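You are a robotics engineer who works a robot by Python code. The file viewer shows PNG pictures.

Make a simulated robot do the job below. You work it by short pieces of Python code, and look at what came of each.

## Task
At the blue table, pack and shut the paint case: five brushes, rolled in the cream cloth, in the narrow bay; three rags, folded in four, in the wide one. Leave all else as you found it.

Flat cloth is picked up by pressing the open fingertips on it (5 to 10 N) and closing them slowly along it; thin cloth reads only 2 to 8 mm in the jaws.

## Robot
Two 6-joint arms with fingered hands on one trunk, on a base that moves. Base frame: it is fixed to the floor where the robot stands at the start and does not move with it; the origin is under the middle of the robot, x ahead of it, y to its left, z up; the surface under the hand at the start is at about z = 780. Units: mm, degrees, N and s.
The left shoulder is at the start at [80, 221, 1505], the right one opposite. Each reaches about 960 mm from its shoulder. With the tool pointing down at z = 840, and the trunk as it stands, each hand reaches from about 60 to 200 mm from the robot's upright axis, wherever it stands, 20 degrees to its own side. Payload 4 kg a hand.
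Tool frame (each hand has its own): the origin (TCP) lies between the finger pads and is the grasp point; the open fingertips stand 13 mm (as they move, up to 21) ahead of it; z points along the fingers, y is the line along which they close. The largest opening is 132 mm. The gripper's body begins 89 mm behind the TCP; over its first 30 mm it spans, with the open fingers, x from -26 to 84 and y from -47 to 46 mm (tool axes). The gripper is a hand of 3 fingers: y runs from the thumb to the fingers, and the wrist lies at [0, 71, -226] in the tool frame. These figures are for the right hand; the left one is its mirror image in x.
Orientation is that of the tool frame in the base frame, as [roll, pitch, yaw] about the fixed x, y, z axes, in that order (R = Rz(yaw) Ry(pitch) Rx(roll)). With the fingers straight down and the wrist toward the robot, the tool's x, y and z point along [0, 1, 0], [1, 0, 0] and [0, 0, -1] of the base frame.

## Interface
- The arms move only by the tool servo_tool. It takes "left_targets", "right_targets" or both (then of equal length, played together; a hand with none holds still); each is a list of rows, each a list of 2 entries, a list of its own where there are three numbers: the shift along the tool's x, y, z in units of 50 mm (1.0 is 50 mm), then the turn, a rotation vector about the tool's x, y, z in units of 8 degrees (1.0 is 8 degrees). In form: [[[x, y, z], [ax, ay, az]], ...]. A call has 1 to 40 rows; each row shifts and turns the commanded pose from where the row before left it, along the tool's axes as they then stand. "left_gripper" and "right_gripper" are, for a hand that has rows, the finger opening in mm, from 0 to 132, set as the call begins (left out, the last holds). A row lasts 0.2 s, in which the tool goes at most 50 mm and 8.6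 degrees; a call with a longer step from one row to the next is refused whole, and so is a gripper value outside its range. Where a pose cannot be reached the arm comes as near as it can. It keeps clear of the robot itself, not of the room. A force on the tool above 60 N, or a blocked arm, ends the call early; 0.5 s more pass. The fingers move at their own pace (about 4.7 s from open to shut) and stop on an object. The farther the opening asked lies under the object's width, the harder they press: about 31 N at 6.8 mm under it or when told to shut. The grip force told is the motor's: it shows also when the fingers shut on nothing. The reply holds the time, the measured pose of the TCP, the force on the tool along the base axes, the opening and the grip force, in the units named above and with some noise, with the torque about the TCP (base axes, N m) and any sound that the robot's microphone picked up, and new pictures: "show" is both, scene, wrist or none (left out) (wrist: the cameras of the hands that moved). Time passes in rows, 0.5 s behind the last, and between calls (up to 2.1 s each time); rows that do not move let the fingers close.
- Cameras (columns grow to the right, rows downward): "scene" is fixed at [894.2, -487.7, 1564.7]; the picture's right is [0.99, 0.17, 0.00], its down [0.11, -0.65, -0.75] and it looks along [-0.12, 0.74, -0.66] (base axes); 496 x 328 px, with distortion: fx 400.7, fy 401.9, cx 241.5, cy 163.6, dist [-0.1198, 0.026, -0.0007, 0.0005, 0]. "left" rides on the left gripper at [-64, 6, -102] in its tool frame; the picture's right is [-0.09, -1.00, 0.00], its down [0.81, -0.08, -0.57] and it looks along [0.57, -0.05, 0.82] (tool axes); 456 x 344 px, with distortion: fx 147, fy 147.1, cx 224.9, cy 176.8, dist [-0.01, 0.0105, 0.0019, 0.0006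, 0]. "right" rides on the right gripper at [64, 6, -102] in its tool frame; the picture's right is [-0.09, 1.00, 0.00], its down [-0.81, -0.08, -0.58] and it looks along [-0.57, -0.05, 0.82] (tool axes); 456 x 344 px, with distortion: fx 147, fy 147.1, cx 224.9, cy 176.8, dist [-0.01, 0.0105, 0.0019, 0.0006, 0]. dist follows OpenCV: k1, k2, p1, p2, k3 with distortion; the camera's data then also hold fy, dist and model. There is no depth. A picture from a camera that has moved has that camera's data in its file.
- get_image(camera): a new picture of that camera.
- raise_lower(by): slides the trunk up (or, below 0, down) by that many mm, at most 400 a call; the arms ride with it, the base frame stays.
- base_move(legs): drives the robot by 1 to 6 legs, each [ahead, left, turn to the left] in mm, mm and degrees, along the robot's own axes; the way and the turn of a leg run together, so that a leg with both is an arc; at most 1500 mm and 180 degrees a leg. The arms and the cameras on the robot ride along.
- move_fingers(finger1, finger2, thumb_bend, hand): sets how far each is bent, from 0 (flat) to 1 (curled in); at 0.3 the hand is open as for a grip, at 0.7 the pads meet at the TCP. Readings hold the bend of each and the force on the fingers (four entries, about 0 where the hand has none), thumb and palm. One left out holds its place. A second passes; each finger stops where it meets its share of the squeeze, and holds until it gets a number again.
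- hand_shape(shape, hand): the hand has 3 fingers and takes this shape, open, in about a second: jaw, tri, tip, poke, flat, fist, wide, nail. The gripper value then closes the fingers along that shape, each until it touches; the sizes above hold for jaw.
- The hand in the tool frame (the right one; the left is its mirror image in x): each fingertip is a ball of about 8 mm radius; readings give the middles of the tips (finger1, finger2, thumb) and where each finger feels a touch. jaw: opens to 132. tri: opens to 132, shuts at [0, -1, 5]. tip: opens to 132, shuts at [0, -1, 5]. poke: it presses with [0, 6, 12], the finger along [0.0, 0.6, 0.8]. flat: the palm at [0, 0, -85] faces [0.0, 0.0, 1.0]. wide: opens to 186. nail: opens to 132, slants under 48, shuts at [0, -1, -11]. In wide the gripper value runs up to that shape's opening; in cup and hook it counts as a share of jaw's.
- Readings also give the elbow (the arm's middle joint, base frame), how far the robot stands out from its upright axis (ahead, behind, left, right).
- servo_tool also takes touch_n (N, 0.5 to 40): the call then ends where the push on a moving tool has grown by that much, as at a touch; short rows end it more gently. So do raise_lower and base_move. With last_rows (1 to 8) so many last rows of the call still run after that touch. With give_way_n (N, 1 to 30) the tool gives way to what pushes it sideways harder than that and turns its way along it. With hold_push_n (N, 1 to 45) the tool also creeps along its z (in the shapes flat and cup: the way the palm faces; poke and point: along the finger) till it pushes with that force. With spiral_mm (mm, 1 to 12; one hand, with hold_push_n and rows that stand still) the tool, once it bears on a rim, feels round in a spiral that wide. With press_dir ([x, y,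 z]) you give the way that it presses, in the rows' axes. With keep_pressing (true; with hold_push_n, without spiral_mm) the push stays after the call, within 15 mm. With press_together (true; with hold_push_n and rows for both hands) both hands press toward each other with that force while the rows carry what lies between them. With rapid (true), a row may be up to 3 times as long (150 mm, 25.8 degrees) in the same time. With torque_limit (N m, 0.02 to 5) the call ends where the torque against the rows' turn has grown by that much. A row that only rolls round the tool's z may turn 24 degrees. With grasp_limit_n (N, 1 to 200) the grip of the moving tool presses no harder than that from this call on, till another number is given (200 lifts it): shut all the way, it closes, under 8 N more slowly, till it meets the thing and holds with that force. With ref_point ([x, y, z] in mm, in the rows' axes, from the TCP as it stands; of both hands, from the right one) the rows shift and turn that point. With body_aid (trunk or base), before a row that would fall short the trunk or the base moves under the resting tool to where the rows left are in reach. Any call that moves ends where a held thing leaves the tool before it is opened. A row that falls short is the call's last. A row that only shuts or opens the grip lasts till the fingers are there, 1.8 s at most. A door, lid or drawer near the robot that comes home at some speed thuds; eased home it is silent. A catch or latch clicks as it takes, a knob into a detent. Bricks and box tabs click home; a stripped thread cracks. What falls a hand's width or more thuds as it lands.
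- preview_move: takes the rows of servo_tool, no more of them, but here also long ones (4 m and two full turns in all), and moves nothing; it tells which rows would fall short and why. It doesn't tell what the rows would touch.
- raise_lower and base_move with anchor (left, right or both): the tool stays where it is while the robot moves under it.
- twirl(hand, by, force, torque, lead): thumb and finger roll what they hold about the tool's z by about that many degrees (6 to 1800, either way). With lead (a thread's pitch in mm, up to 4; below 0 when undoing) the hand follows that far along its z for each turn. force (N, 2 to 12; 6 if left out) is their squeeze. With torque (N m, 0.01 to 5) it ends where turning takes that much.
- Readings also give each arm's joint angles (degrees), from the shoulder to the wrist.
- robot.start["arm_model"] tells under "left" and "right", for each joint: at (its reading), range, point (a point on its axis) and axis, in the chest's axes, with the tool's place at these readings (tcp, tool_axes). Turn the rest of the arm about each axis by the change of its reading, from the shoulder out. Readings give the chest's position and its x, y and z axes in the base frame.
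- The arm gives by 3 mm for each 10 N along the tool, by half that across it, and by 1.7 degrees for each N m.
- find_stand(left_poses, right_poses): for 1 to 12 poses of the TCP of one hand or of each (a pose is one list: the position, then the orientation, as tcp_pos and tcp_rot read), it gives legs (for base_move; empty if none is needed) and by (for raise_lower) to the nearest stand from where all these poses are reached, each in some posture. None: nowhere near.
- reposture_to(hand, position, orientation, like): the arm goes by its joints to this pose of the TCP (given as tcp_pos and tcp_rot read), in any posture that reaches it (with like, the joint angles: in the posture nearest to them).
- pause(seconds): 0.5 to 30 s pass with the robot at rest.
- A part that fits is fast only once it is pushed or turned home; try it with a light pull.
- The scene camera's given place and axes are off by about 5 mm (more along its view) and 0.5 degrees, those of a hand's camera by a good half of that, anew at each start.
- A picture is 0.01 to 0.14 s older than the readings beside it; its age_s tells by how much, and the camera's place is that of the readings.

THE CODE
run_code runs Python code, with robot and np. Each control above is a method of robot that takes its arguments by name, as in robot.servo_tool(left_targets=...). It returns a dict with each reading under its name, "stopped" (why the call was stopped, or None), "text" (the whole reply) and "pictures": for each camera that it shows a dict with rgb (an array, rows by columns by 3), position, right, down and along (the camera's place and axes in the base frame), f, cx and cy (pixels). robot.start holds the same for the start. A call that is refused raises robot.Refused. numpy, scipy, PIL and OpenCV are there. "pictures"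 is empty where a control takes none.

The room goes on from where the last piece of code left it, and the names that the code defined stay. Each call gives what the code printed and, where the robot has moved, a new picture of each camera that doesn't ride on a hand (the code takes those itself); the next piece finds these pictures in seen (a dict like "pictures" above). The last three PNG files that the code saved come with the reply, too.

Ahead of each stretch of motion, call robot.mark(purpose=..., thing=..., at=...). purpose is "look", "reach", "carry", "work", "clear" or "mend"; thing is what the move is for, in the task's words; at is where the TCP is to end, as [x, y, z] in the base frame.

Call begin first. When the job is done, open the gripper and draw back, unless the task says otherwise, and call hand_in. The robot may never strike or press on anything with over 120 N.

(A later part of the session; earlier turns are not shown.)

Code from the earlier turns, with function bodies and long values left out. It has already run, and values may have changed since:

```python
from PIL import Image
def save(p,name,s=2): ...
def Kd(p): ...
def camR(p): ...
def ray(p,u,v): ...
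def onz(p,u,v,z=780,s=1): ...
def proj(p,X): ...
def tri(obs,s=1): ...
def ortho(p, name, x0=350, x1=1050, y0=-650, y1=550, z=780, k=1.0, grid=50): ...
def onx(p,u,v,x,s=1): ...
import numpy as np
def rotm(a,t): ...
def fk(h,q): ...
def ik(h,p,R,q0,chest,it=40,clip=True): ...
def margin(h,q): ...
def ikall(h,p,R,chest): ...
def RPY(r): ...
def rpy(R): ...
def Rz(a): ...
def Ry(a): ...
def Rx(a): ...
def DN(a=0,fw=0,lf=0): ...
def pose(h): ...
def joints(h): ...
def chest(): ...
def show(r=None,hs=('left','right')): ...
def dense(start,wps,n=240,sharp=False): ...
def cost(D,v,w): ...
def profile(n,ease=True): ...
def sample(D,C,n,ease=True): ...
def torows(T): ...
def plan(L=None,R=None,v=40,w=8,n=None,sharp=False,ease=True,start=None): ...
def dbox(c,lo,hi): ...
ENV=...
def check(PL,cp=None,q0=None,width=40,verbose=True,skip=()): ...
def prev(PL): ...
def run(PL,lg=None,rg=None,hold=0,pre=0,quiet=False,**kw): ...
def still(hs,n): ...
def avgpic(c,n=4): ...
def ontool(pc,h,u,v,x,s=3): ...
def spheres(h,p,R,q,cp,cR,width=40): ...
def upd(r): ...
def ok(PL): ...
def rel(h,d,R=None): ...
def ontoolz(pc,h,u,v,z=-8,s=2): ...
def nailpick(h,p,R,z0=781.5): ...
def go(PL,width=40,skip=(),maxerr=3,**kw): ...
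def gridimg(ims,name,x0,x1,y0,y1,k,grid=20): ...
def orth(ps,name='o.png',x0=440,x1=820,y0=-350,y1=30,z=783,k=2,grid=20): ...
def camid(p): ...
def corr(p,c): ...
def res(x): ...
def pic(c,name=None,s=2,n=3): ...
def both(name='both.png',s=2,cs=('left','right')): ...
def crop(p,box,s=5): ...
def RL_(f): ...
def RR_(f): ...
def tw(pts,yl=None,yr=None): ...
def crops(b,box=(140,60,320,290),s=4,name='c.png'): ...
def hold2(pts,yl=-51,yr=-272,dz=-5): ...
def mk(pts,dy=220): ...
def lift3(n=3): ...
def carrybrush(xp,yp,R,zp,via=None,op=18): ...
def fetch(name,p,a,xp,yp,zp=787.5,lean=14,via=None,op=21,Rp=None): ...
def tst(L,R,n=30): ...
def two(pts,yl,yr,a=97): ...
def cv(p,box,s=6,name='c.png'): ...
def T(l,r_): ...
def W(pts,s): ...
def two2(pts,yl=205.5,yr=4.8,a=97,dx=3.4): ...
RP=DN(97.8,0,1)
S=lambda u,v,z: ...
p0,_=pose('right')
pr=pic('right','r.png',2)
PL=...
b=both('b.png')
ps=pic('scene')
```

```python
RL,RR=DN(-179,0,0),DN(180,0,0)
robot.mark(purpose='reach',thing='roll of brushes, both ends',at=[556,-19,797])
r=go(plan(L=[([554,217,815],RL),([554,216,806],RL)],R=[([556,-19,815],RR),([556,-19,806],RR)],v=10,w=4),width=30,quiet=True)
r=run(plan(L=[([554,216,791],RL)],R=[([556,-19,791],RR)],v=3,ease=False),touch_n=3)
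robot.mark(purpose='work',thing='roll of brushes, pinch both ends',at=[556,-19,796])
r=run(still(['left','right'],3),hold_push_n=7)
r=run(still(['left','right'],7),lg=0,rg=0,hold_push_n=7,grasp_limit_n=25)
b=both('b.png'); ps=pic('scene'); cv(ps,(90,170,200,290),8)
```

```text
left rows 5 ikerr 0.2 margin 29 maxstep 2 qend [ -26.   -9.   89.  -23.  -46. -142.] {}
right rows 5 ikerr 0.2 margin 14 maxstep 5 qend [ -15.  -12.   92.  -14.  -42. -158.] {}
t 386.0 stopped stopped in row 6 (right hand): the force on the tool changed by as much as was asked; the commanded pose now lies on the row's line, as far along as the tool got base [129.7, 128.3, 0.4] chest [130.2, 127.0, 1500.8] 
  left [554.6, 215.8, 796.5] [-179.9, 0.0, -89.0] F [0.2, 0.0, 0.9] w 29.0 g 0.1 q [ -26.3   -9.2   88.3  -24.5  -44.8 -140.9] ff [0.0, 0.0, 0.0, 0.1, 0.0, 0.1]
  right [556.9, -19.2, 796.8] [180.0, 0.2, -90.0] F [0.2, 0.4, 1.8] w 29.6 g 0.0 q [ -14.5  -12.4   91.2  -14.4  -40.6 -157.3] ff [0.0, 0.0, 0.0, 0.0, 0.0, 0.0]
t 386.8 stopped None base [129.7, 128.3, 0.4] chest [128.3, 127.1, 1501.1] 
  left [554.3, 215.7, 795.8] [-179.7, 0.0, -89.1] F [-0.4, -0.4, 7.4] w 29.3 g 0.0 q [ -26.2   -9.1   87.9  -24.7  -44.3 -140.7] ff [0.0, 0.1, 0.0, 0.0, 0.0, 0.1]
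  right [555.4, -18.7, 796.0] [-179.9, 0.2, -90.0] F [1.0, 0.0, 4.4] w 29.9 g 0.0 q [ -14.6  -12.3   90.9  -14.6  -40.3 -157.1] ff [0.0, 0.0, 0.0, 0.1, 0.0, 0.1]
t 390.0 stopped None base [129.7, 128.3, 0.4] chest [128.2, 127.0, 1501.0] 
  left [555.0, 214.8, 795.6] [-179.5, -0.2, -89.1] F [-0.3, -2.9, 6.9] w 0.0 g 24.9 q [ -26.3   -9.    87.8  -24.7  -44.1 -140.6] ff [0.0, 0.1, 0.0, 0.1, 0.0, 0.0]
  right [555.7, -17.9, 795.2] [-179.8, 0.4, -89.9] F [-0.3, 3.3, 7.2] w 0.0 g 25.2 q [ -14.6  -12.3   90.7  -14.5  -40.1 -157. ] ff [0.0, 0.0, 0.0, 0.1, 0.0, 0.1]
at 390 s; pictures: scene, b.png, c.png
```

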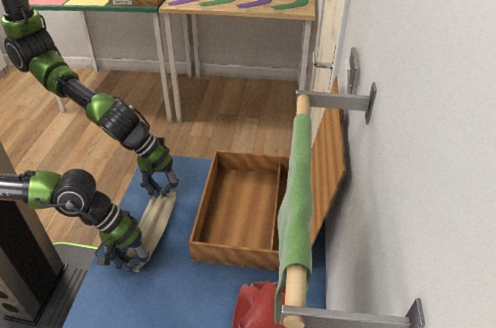

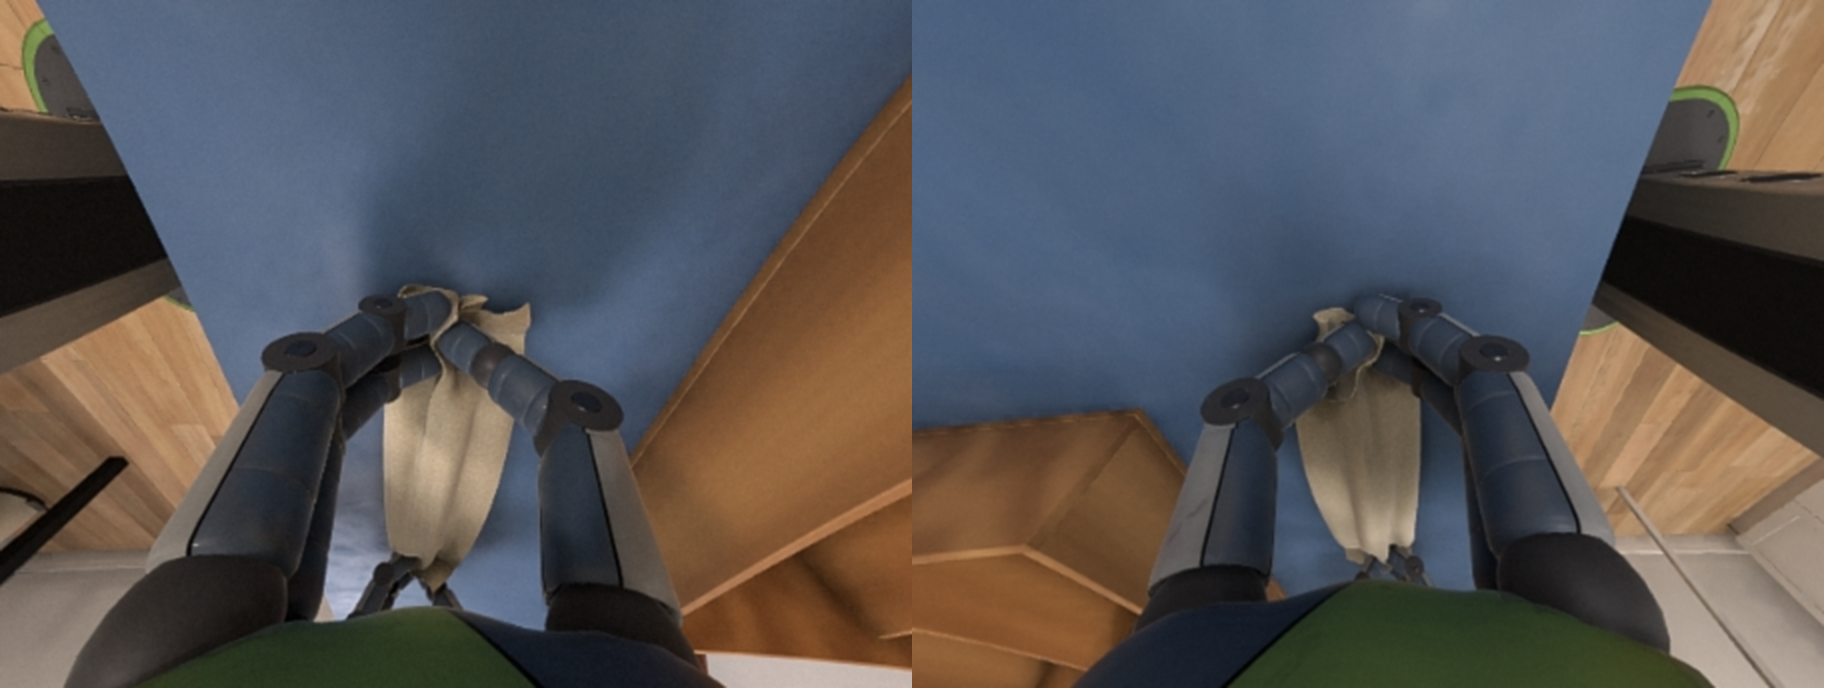

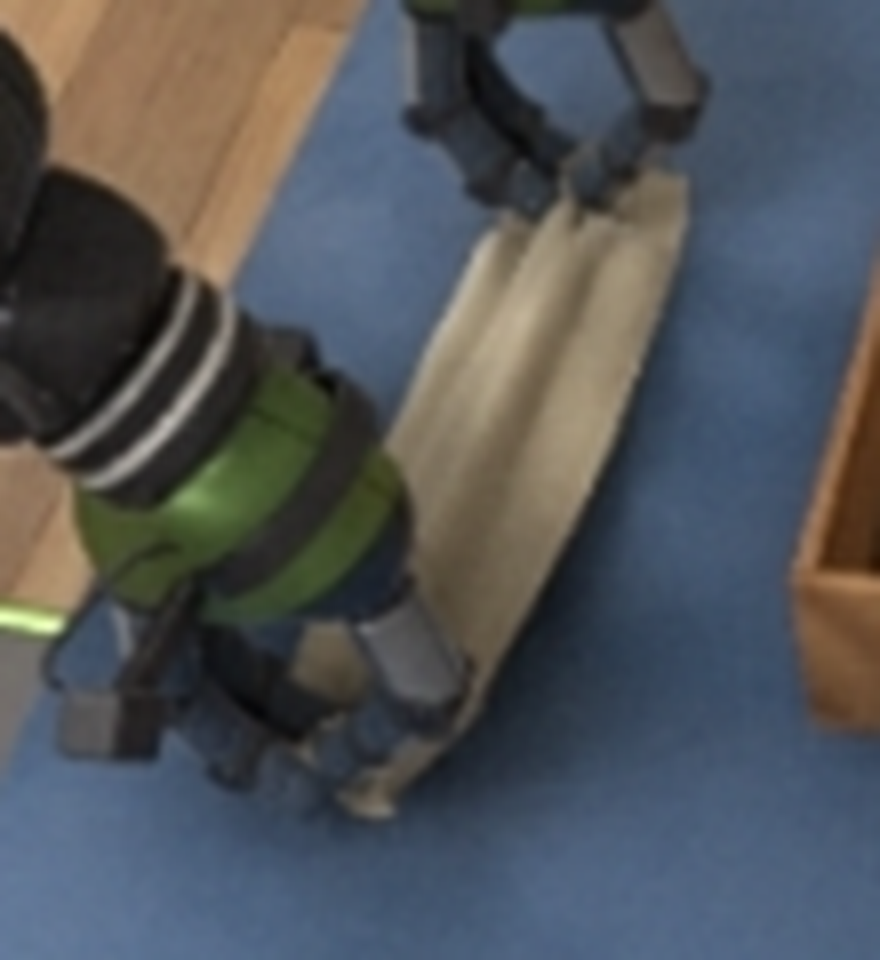

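```python
robot.mark(purpose='carry',thing='roll of brushes',at=[560,-14,828])
r=go(plan(L=[([556,212,808],RL),([560,211,828],RL)],R=[([557,-15,808],RR),([561,-14,828],RR)],v=6,w=3),width=0)
b=both('b.png'); ps=pic('scene'); cv(ps,(90,160,200,290),7)
```

```text
left rows 7 ikerr 0.1 margin 28 maxstep 1 qend [ -26.   -9.   93.  -22.  -50. -144.] {}
right rows 7 ikerr 0.1 margin 14 maxstep 1 qend [ -15.  -12.   96.  -14.  -46. -158.] {}
t 391.8 stopped None base [129.7, 128.3, 0.4] chest [129.9, 127.0, 1500.9] 
  left [559.2, 212.2, 825.1] [179.3, 0.1, -89.1] F [0.1, -0.1, -0.3] w 0.0 g 24.8 q [ -26.3   -9.    93.2  -22.1  -50.1 -144.1] ff [0.0, 0.0, 0.0, 0.0, 0.0, 0.1]
  right [561.6, -15.1, 825.0] [179.6, -0.2, -90.4] F [0.4, 0.0, -1.4] w 0.0 g 24.7 q [ -15.4  -12.4   96.1  -14.6  -46.1 -157.3] ff [0.1, 0.0, 0.0, 0.0, 0.0, 0.1]
at 392 s; pictures: scene, b.png, c.png
```

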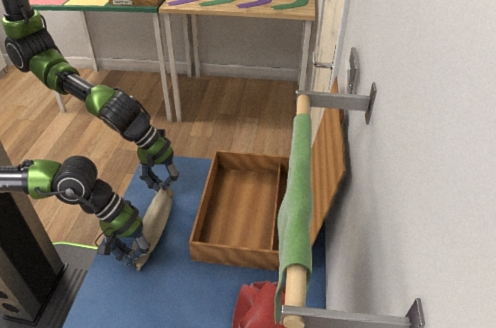

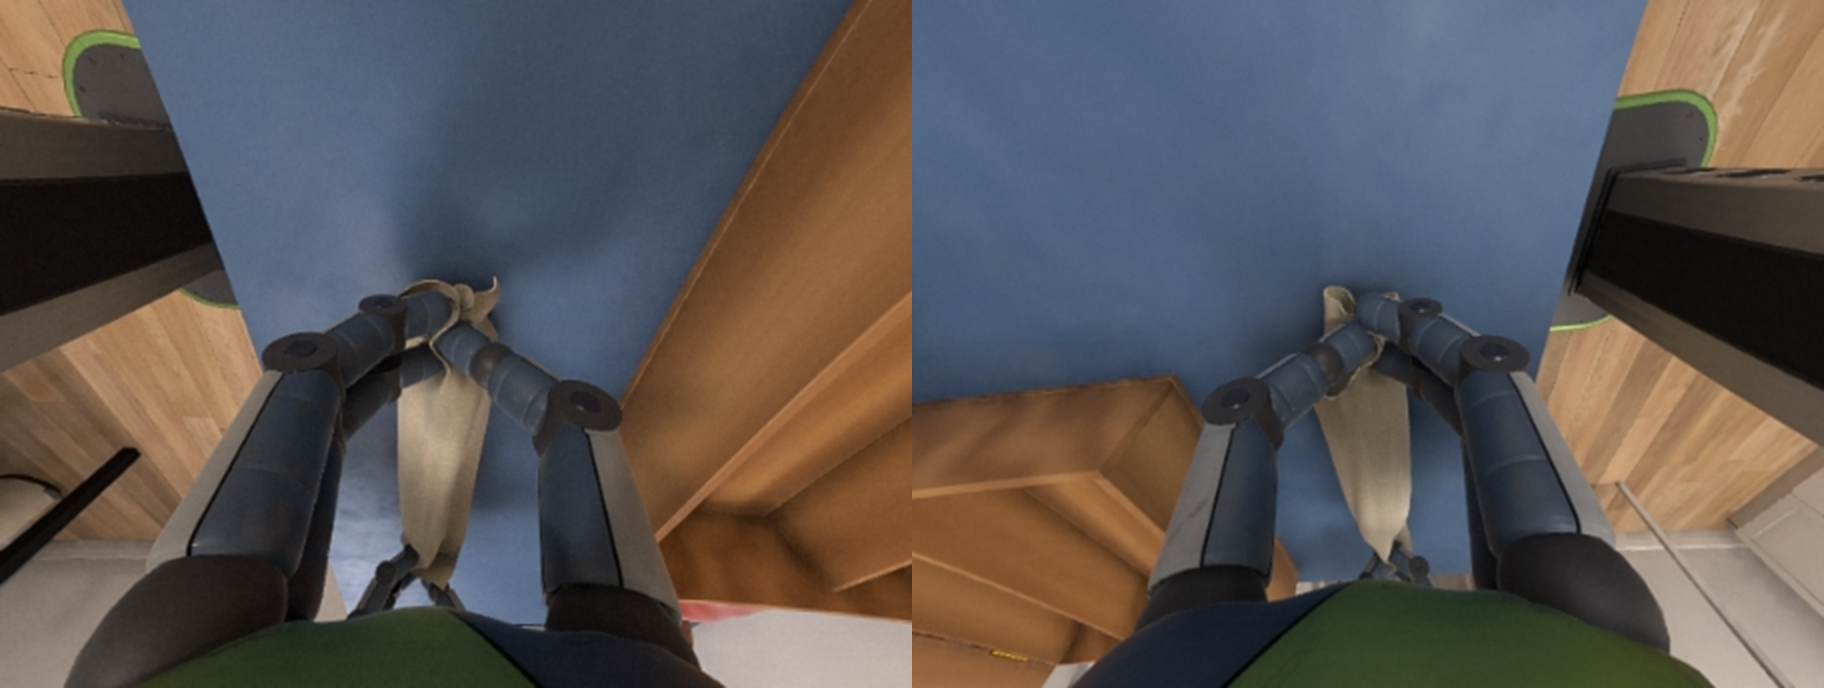

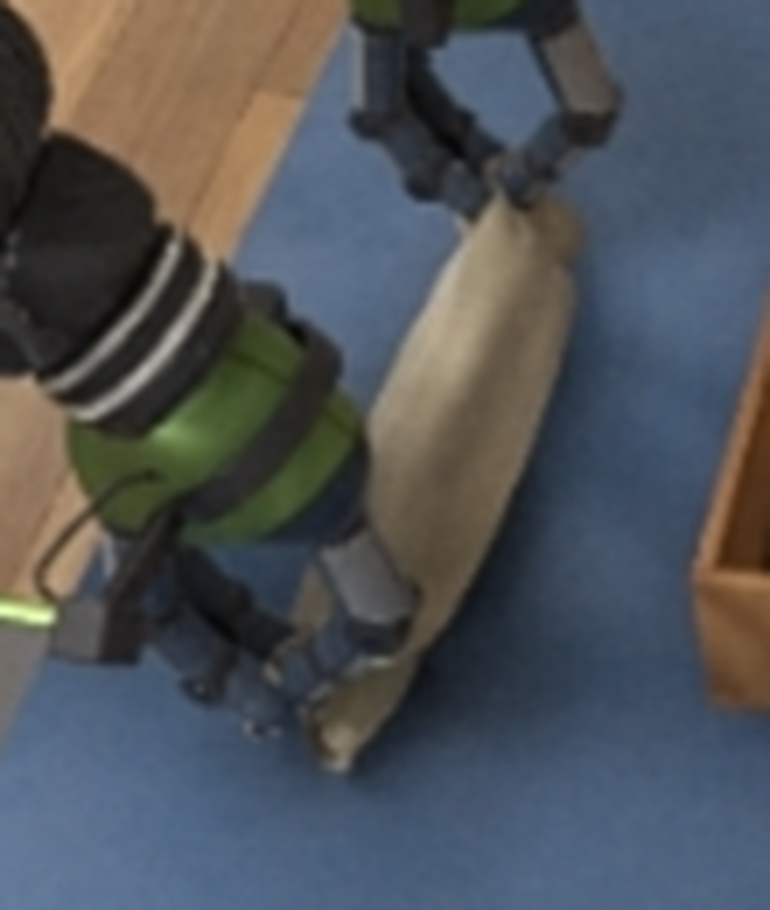

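```python
r=go(plan(L=[([575,214,885],RL)],R=[([577,-14,885],RR)],v=10,w=3),width=0)
b=both('b.png'); ps=pic('scene'); cv(ps,(90,140,210,280),7)
c0,cR=chest()
for dz in (-60,-120,-180):
  for dx,dy in ((15,57),):
    cp=c0+np.array([dx,dy,dz]); print(dz)
    PL=plan(L=[([650,295,925],DN(-170,5,0)),([860,301,925],DN(-130,15,-3)),([897,301,880],DN(-122,14,-3)),([897,301,830],DN(-122,12,-3))],R=[([652,67,925],DN(170,5,0)),([864,73,925],DN(130,15,3)),([903,73,880],DN(122,14,3)),([903,73,830],DN(122,12,3))],v=30,start={'left':(pose('left')[0]+[dx,dy,0],RL),'right':(pose('right')[0]+[dx,dy,0],RR)})
    check(PL,cp=cp,width=10)
print(ENV)
```

```text
left rows 8 ikerr 0.1 margin 22 maxstep 2 qend [ -25.   -8.  102.  -19.  -58. -150.] {}
right rows 8 ikerr 0.1 margin 10 maxstep 2 qend [ -15.  -11.  105.  -12.  -55. -162.] {}
t 394.8 stopped None base [129.7, 128.3, 0.4] chest [130.0, 127.0, 1500.9] 
  left [574.8, 213.7, 885.3] [-179.9, 0.3, -88.6] F [-0.3, 0.1, -0.8] w 0.0 g 24.6 q [ -25.3   -8.5  102.6  -19.8  -58.6 -148.8] ff [0.0, 0.1, 0.1, 0.0, 0.0, 0.0]
  right [576.4, -13.2, 885.4] [-180.0, -0.1, -90.0] F [0.0, 0.5, -1.3] w 0.0 g 25.2 q [ -14.9  -11.6  105.5  -12.   -55.4 -161.4] ff [0.1, 0.1, 0.0, 0.0, 0.0, 0.1]
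-60
left rows 16 ikerr 10.5 margin 0 maxstep 28 qend [-15.  48.  18. -51. -52. -75.] {('finger', 'cdiv'): (-8, 16), ('finger', 'cleft'): (-4, 15)}
right rows 16 ikerr 20.5 margin 0 maxstep 33 qend [-14.  59.   2. -56. -45. -66.] {('finger', 'cdiv'): (-2, 16), ('finger', 'cright'): (-3, 15), ('finger', 'cback'): (9, 15)}
  arms gap (-17, 13, 'wrist', 'wrist')
-120
left rows 16 ikerr 0.1 margin 16 maxstep 10 qend [-15.  42.  40. -43. -64. -89.] {('finger', 'cdiv'): (-8, 16), ('finger', 'cleft'): (-4, 15)}
right rows 16 ikerr 0.2 margin 8 maxstep 11 qend [-14.  44.  37. -44. -63. -88.] {('finger', 'cdiv'): (-2, 16), ('finger', 'cright'): (-3, 15), ('finger', 'cback'): (9, 15)}
  arms gap (-21, 14, 'wrist', 'wrist')
-180
left rows 16 ikerr 0.2 margin 13 maxstep 9 qend [-15.  40.  54. -40. -73. -98.] {('finger', 'cdiv'): (-8, 16), ('finger', 'cleft'): (-4, 15)}
right rows 16 ikerr 0.2 margin 6 maxstep 9 qend [-14.  41.  52. -40. -72. -97.] {('finger', 'cdiv'): (-2, 16), ('finger', 'cright'): (-3, 15), ('finger', 'cback'): (9, 15)}
  arms gap (-24, 14, 'wrist', 'wrist')
{'table': ([452, -1000, 740], [1005, 392, 781]), 'wall': ([1000, -2000, 0], [1100, 2000, 2500]), 'cfront': ([685, 27, 780], [695, 345, 860]), 'cright': ([685, 27, 780], [945, 40, 860]), 'cleft': ([685, 333, 780], [945, 348, 860]), 'cback': ([933, 27, 780], [945, 348, 860]), 'cdiv': ([857, 27, 780], [867, 348, 851]), 'lid1': ([943, 27, 858], [1000, 348, 940]), 'lid2': ([957, 27, 940], [1000, 348, 1020]), 'lid3': ([971, 27, 1020], [1000, 348, 1115]), 'rail': ([895, -345, 1235], [1000, 55, 1290]), 'hang': ([893, -275, 1110], [935, -25, 1280])}
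at 395 s; pictures: scene, b.png, c.png
```

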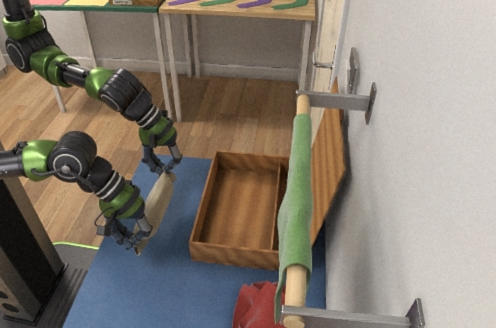

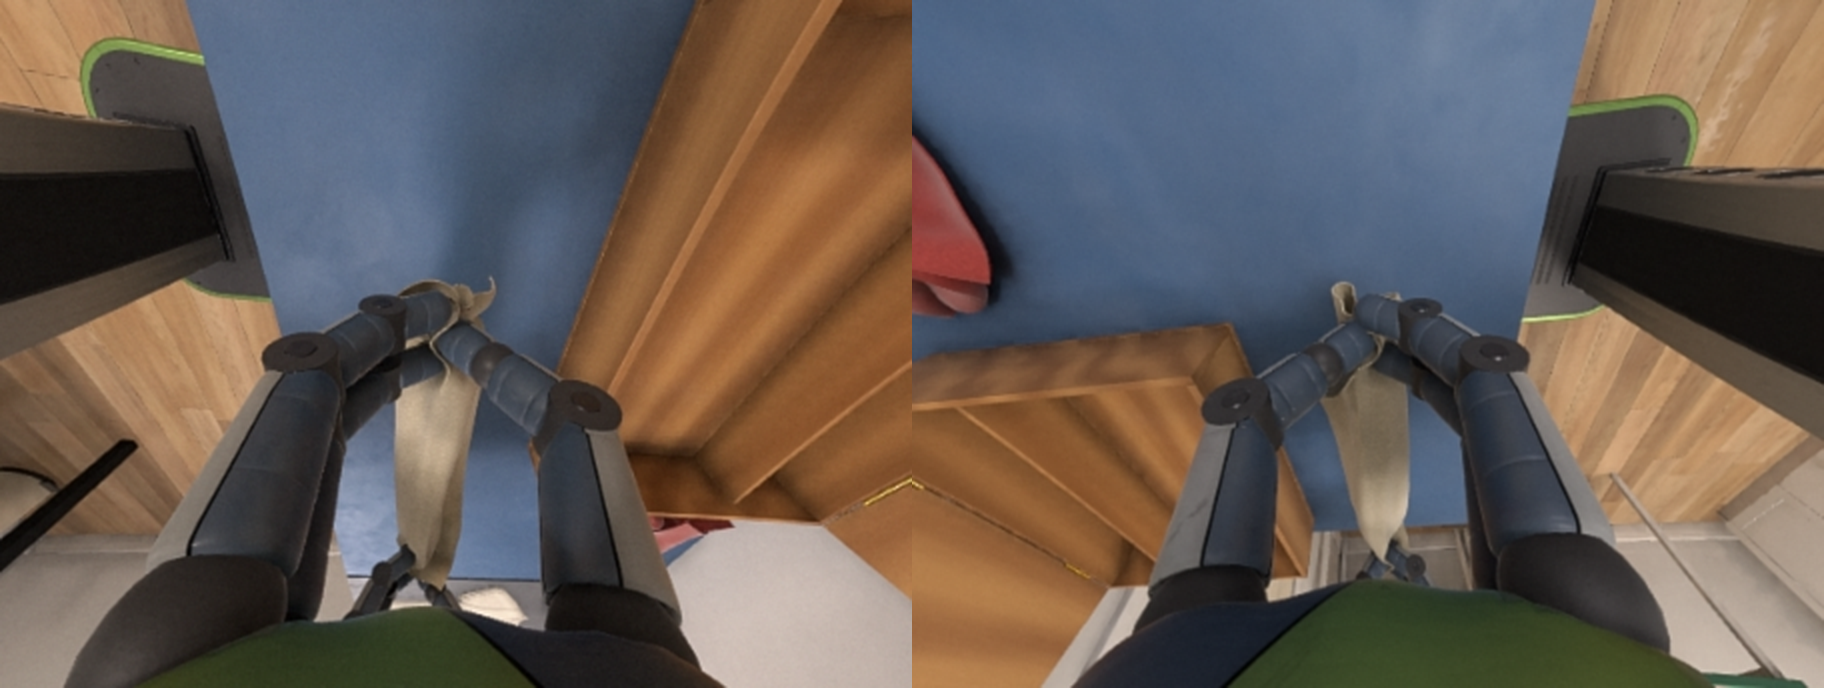

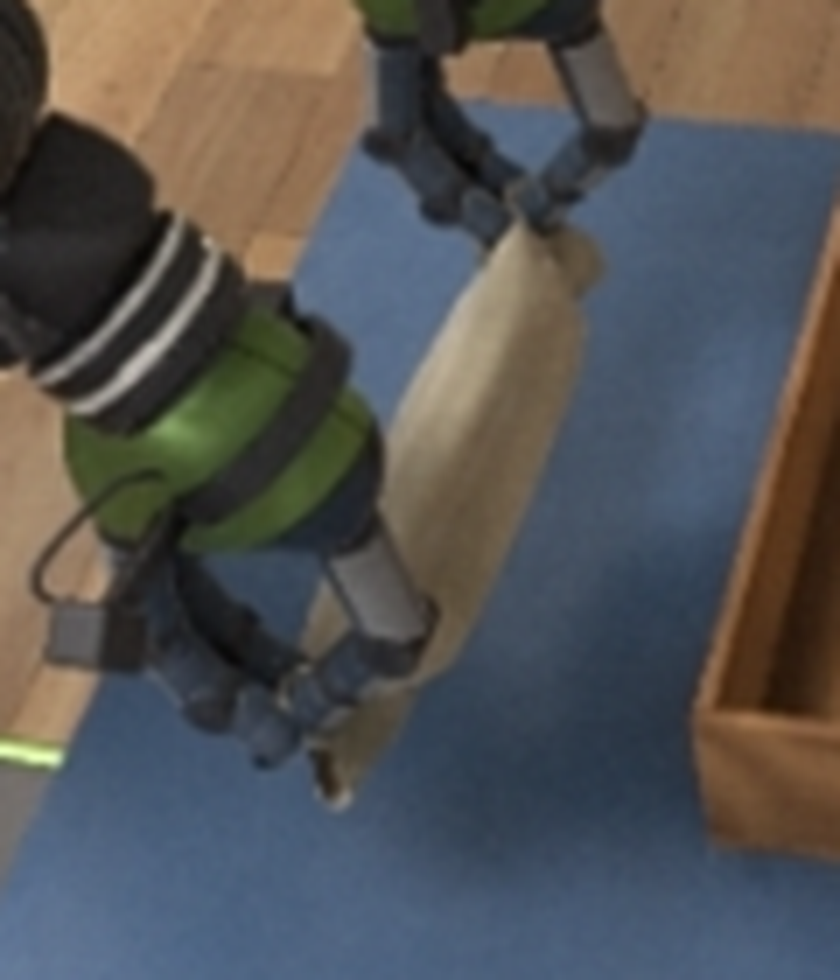

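```python
robot.mark(purpose='carry',thing='roll of brushes, to the narrow bay',at=[900,73,835])
r=robot.base_move(legs=[[13,57,0]]); upd(r); print(r['stopped'],r['robot x, y, heading'])
r=robot.raise_lower(by=-135,anchor='both'); upd(r); print(r['stopped'],r['chest position'],pose('left')[0],pose('right')[0],r['left_wrist_force'],r['right_wrist_force'])
PL=plan(L=[([650,290,922],DN(-168,5,0)),([820,299,925],DN(-135,13,-3)),([893,300,915],DN(-120,13,-3))],R=[([654,63,922],DN(168,5,0)),([826,72,925],DN(137,13,3)),([899,73,915],DN(123,13,3))],v=24,w=6)
r=go(PL,width=0)
b=both('b.png'); ps=pic('scene','s.png',3)
```

```text
None [135.8, 183.7, 0.3]
None [142.2, 183.4, 1366.7] [586.8 270.3 886.3] [588.3  42.9 885.6] [0.0, 0.6, -0.2] [-0.2, 0.5, -0.6]
left rows 16 ikerr 0.3 margin 16 maxstep 8 qend [ -15.   40.   61.  -40.  -78. -100.] {}
right rows 16 ikerr 0.3 margin 7 maxstep 8 qend [ -15.   40.   60.  -40.  -76. -102.] {}
  arms gap (-26, 16, 'wrist', 'wrist')
t 405.4 stopped None base [135.9, 183.7, 0.3] chest [145.1, 183.6, 1366.8] 
  left [894.0, 299.5, 914.1] [-176.0, -13.0, -30.2] F [0.3, -4.5, 0.0] w 0.0 g 24.9 q [ -15.2   38.5   63.5  -39.8  -79.1 -100.4] ff [0.0, 0.0, 0.0, 0.0, 0.1, 0.1]
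  right [899.3, 74.6, 914.9] [-175.4, 12.5, -146.7] F [-0.1, 4.5, -1.2] w 0.0 g 24.7 q [ -14.9   38.8   63.1  -39.5  -77.5 -102.6] ff [0.0, 0.0, 0.0, 0.1, 0.0, 0.1]
at 405 s; pictures: scene, b.png, s.png
```

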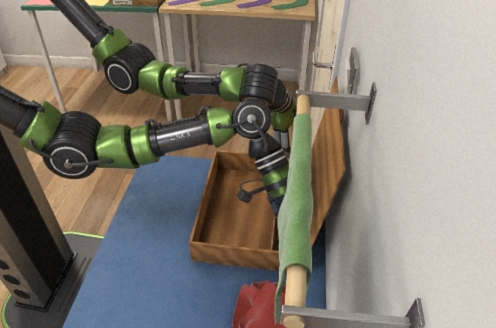

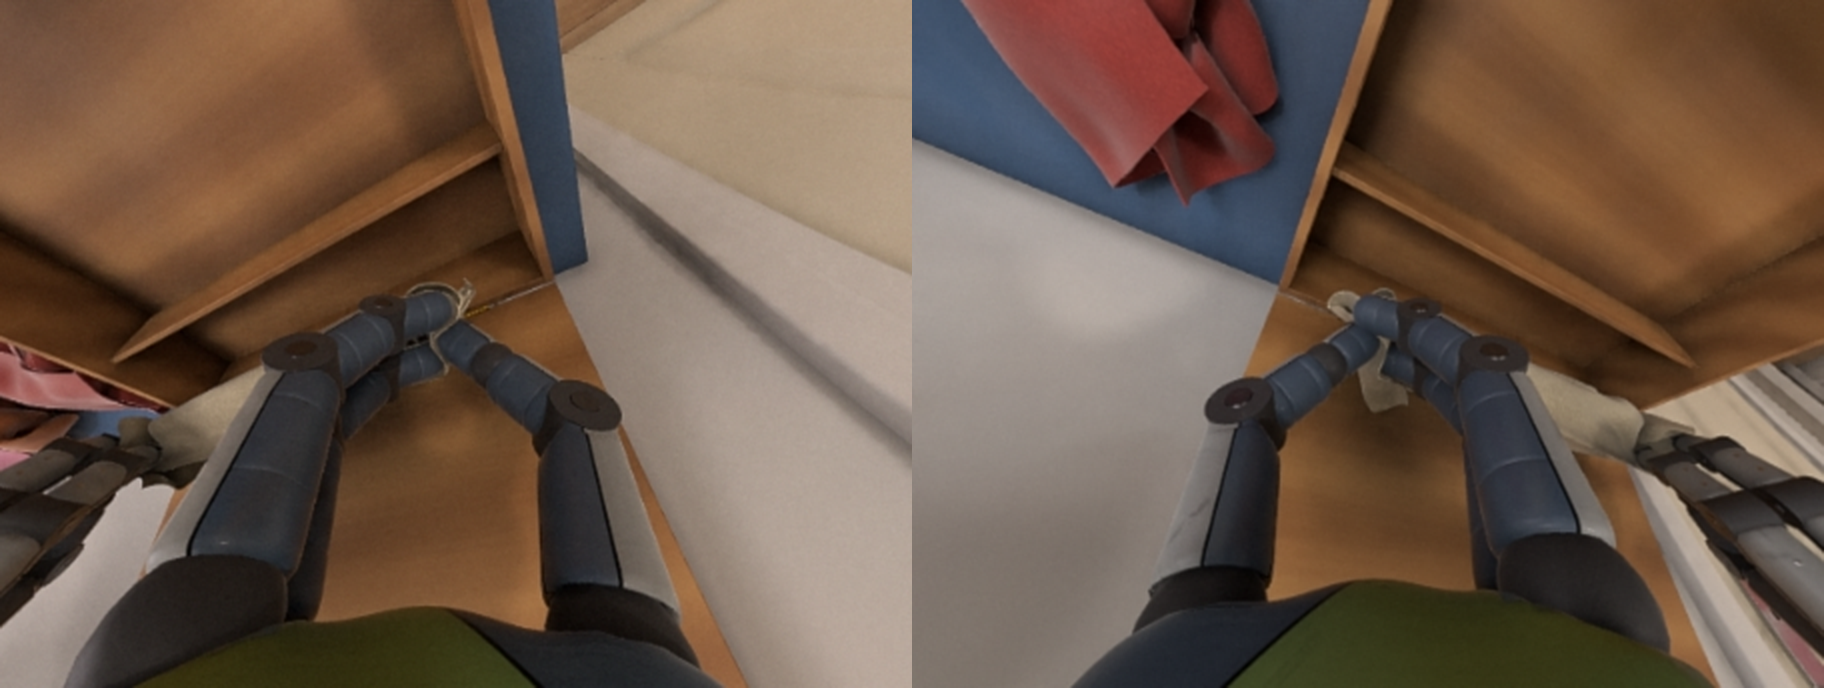

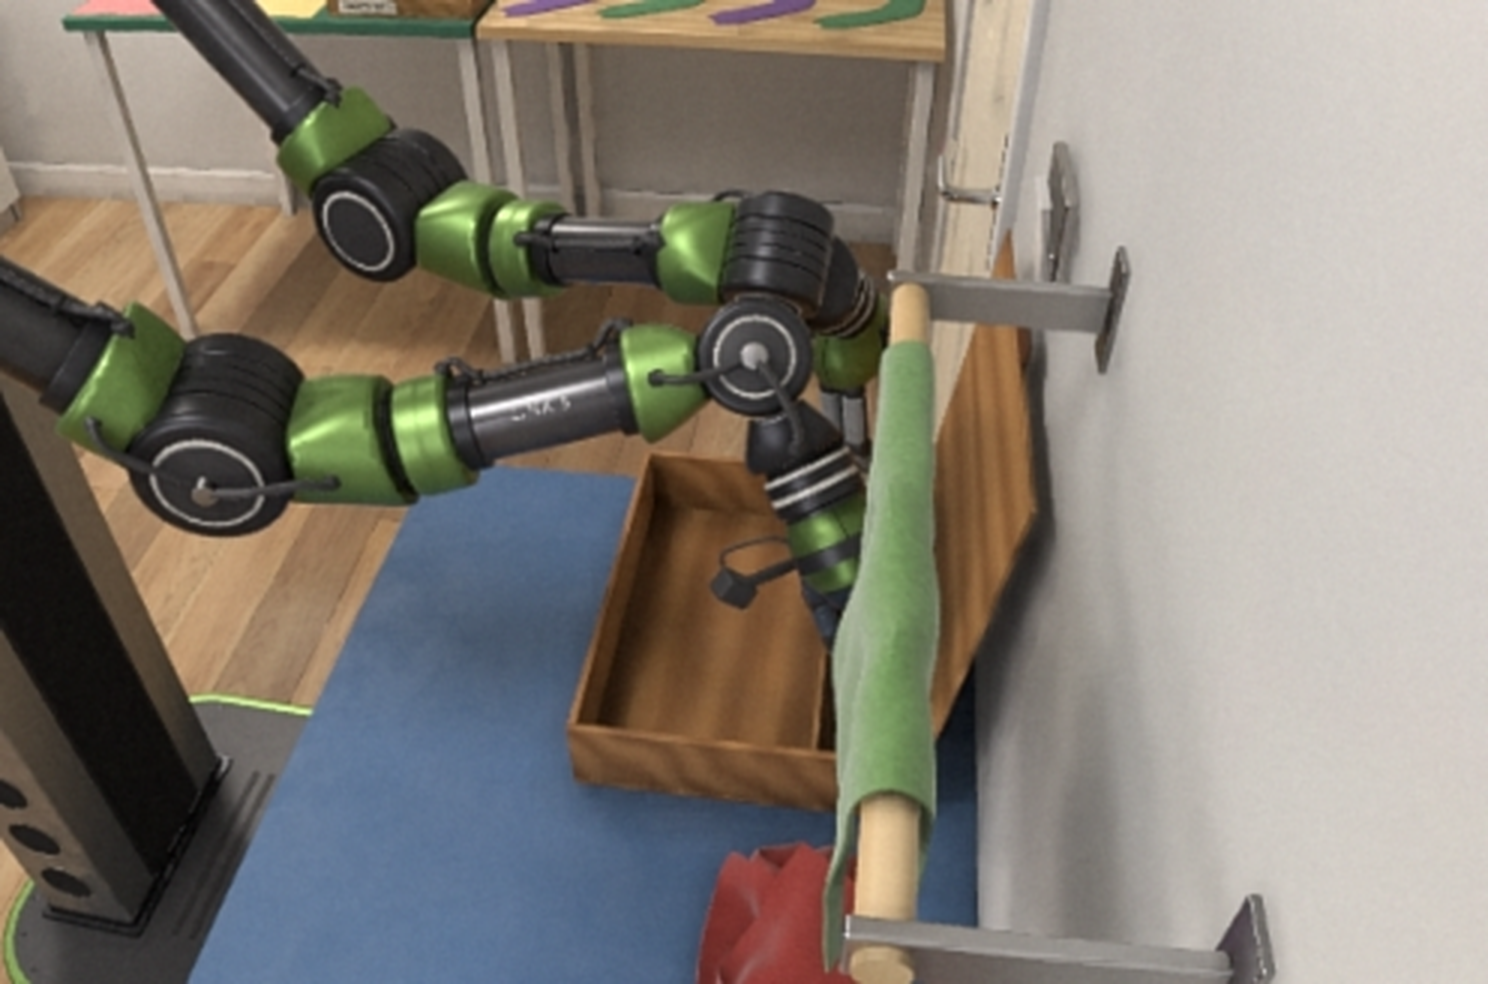

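```python
ims=[np.array(Image.fromarray(b[0]['rgb'][45:215,40:300]).resize((1560,1020),Image.LANCZOS)),np.array(Image.fromarray(b[1]['rgb'][45:215,160:420]).resize((1560,1020),Image.LANCZOS))]
Image.fromarray(np.vstack(ims)).save('c.png')
print('div L end',tri([(b[0],499,152),(b[1],783,367)],2))
print('div R end',tri([(b[0],113,363),(b[1],422,173)],2))
print('div R end w scene',tri([(ps,818/3,746/3),(b[1],422/2,171/2)],1))
```

```text
div L end (array([863.6, 347. , 836.7]), [1.0, 1.0])
div R end (array([871.5,  40.3, 839.5]), [0.0, 0.0])
div R end w scene (array([871.7,  41.3, 843.9]), [2.4, 2.4])
at 405 s; pictures: none, as the robot has not moved
```

View /workdir/runs/start0/c.png

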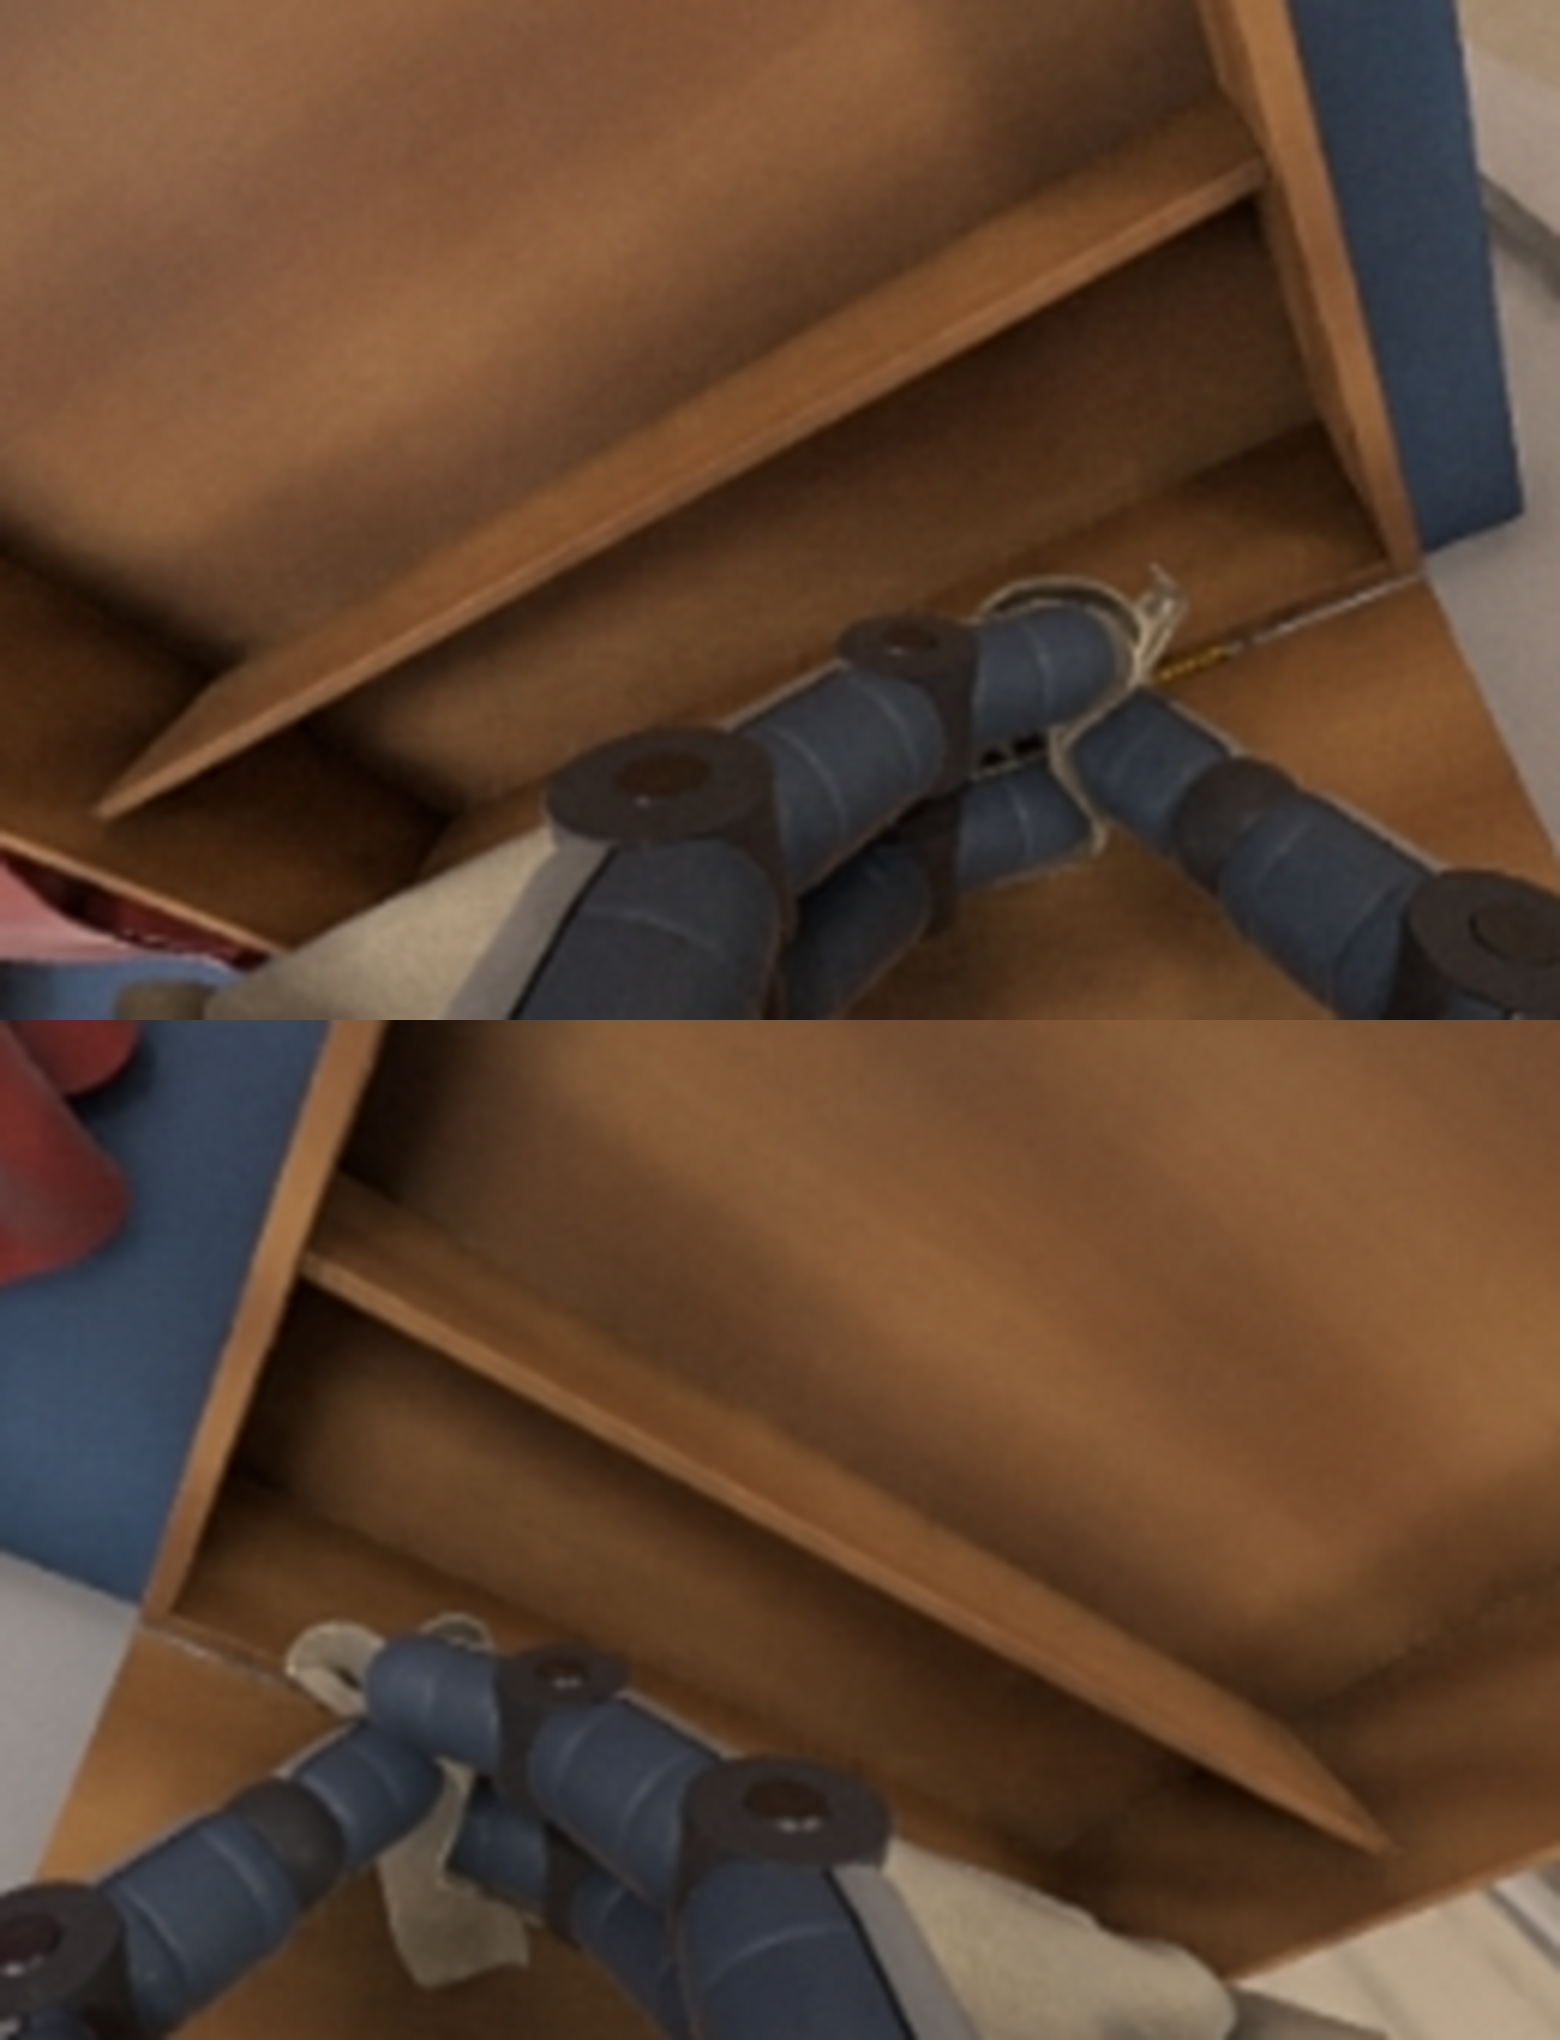

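```python
Lp=lambda u,v:(b[0],40+u/6,45+v/6)
Rp=lambda u,v:(b[1],160+u/6,45+(v-1020)/6)
print('floor back L',tri([Lp(1318,420),Rp(1075,1858)],1))
print('floor back R',tri([Lp(450,818),Rp(235,1468)],1))
print('floor div front L',tri([Lp(1218,92),Rp(1278,1722)],1))
for z in (846,850): print(z,'back top L',np.round(onz(*Lp(1385,558),z),1),'R',np.round(onz(*Rp(178,1608),z),1))
print('roll near edge',[np.round(onz(*Lp(400,905),z)) for z in (870,880,890)],[np.round(onz(*Rp(1000,1875),z)) for z in (870,880,890)])
```

```text
floor back L (array([928.1, 349.9, 794.6]), [1.4, 1.4])
floor back R (array([939.3,  42.7, 789.5]), [0.9, 0.9])
floor div front L (array([861.9, 348.8, 786.9]), [0.5, 0.5])
846 back top L [935.  351.4 846. ] R [942.1  41.9 846. ]
850 back top L [931.8 351.  850. ] R [938.9  41.9 850. ]
roll near edge [array([908., 119., 870.]), array([901., 136., 880.]), array([894., 153., 890.])] [array([899., 228., 870.]), array([893., 214., 880.]), array([887., 200., 890.])]
at 405 s; pictures: none, as the robot has not moved
```

```python
ENV.update({'cdiv':([858,40,780],[870,350,840]),'cleft':([685,349,780],[945,358,852]),'cright':([685,30,780],[948,42,852]),'cback':([934,30,780],[948,358,852])})
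RL,RR=DN(-119,11,-3),DN(122,11,3)
robot.mark(purpose='carry',thing='roll of brushes, to the narrow bay',at=[905,85,822])
r=go(plan(L=[([899,304,890],RL),([899.5,304,850],RL)],R=[([904.5,85,890],RR),([905,85,850],RR)],v=14,w=3),width=0)
r=go(plan(L=[([899.5,303,822],RL)],R=[([905,86,822],RR)],v=5,w=3,ease=False),width=0,touch_n=5)
b=both('b.png')
```

```text
left rows 6 ikerr 0.1 margin 37 maxstep 4 qend [-14.  43.  45. -41. -70. -92.] {('finger', 'cdiv'): (9, 6)}
right rows 6 ikerr 0.2 margin 39 maxstep 5 qend [-15.  44.  42. -42. -69. -92.] {('finger', 'cback'): (14, 5), ('finger', 'lid1'): (15, 6), ('finger', 'cdiv'): (14, 6)}
  arms gap (-34, 3, 'wrist', 'wrist')
t 407.7 stopped None base [135.9, 183.7, 0.3] chest [145.4, 183.7, 1366.8] 
  left [899.0, 304.9, 849.6] [-177.2, -11.2, -29.0] F [0.3, -1.4, 0.3] w 0.0 g 24.8 q [-14.4  41.3  48.4 -40.8 -71.4 -93.4] ff [0.1, 0.0, 0.0, 0.0, 0.0, 0.1]
  right [905.3, 84.3, 849.5] [-176.7, 11.0, -148.0] F [0.1, 1.8, -0.1] w 0.0 g 25.1 q [-15.4  42.8  45.5 -41.4 -69.6 -93.4] ff [0.0, 0.0, 0.0, 0.1, 0.0, 0.0]
left rows 6 ikerr 0.2 margin 35 maxstep 2 qend [-14.  45.  37. -43. -66. -88.] {('finger', 'cdiv'): (-6, 6), ('finger', 'cleft'): (8, 6)}
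right rows 6 ikerr 0.2 margin 32 maxstep 2 qend [-15.  46.  34. -44. -64. -87.] {('finger', 'cdiv'): (-1, 6), ('finger', 'cback'): (9, 3), ('finger', 'lid1'): (15, 6), ('finger', 'cright'): (8, 6)}
  arms gap (-32, 5, 'wrist', 'wrist')
t 409.9 stopped stopped in row 6 (right hand): the force on the tool changed by as much as was asked; the commanded pose now lies on the row's line, as far along as the tool got base [135.9, 183.7, 0.3] chest [145.3, 183.7, 1366.7] 
  left [899.3, 303.0, 824.6] [-177.5, -11.0, -29.0] F [0.5, -0.4, 0.8] w 0.0 g 16.7 q [-14.6  42.9  41.3 -42.1 -67.5 -89.5] ff [0.2, 0.0, 0.0, 0.1, 0.0, 0.1]
  right [905.6, 84.9, 825.6] [-176.7, 10.9, -148.1] F [0.3, 0.8, -0.5] w 0.0 g 24.2 q [-15.5  44.4  38.5 -42.9 -65.7 -89.5] ff [0.1, 0.0, 0.0, 0.0, 0.0, 0.1]
at 410 s; pictures: scene, b.png
```

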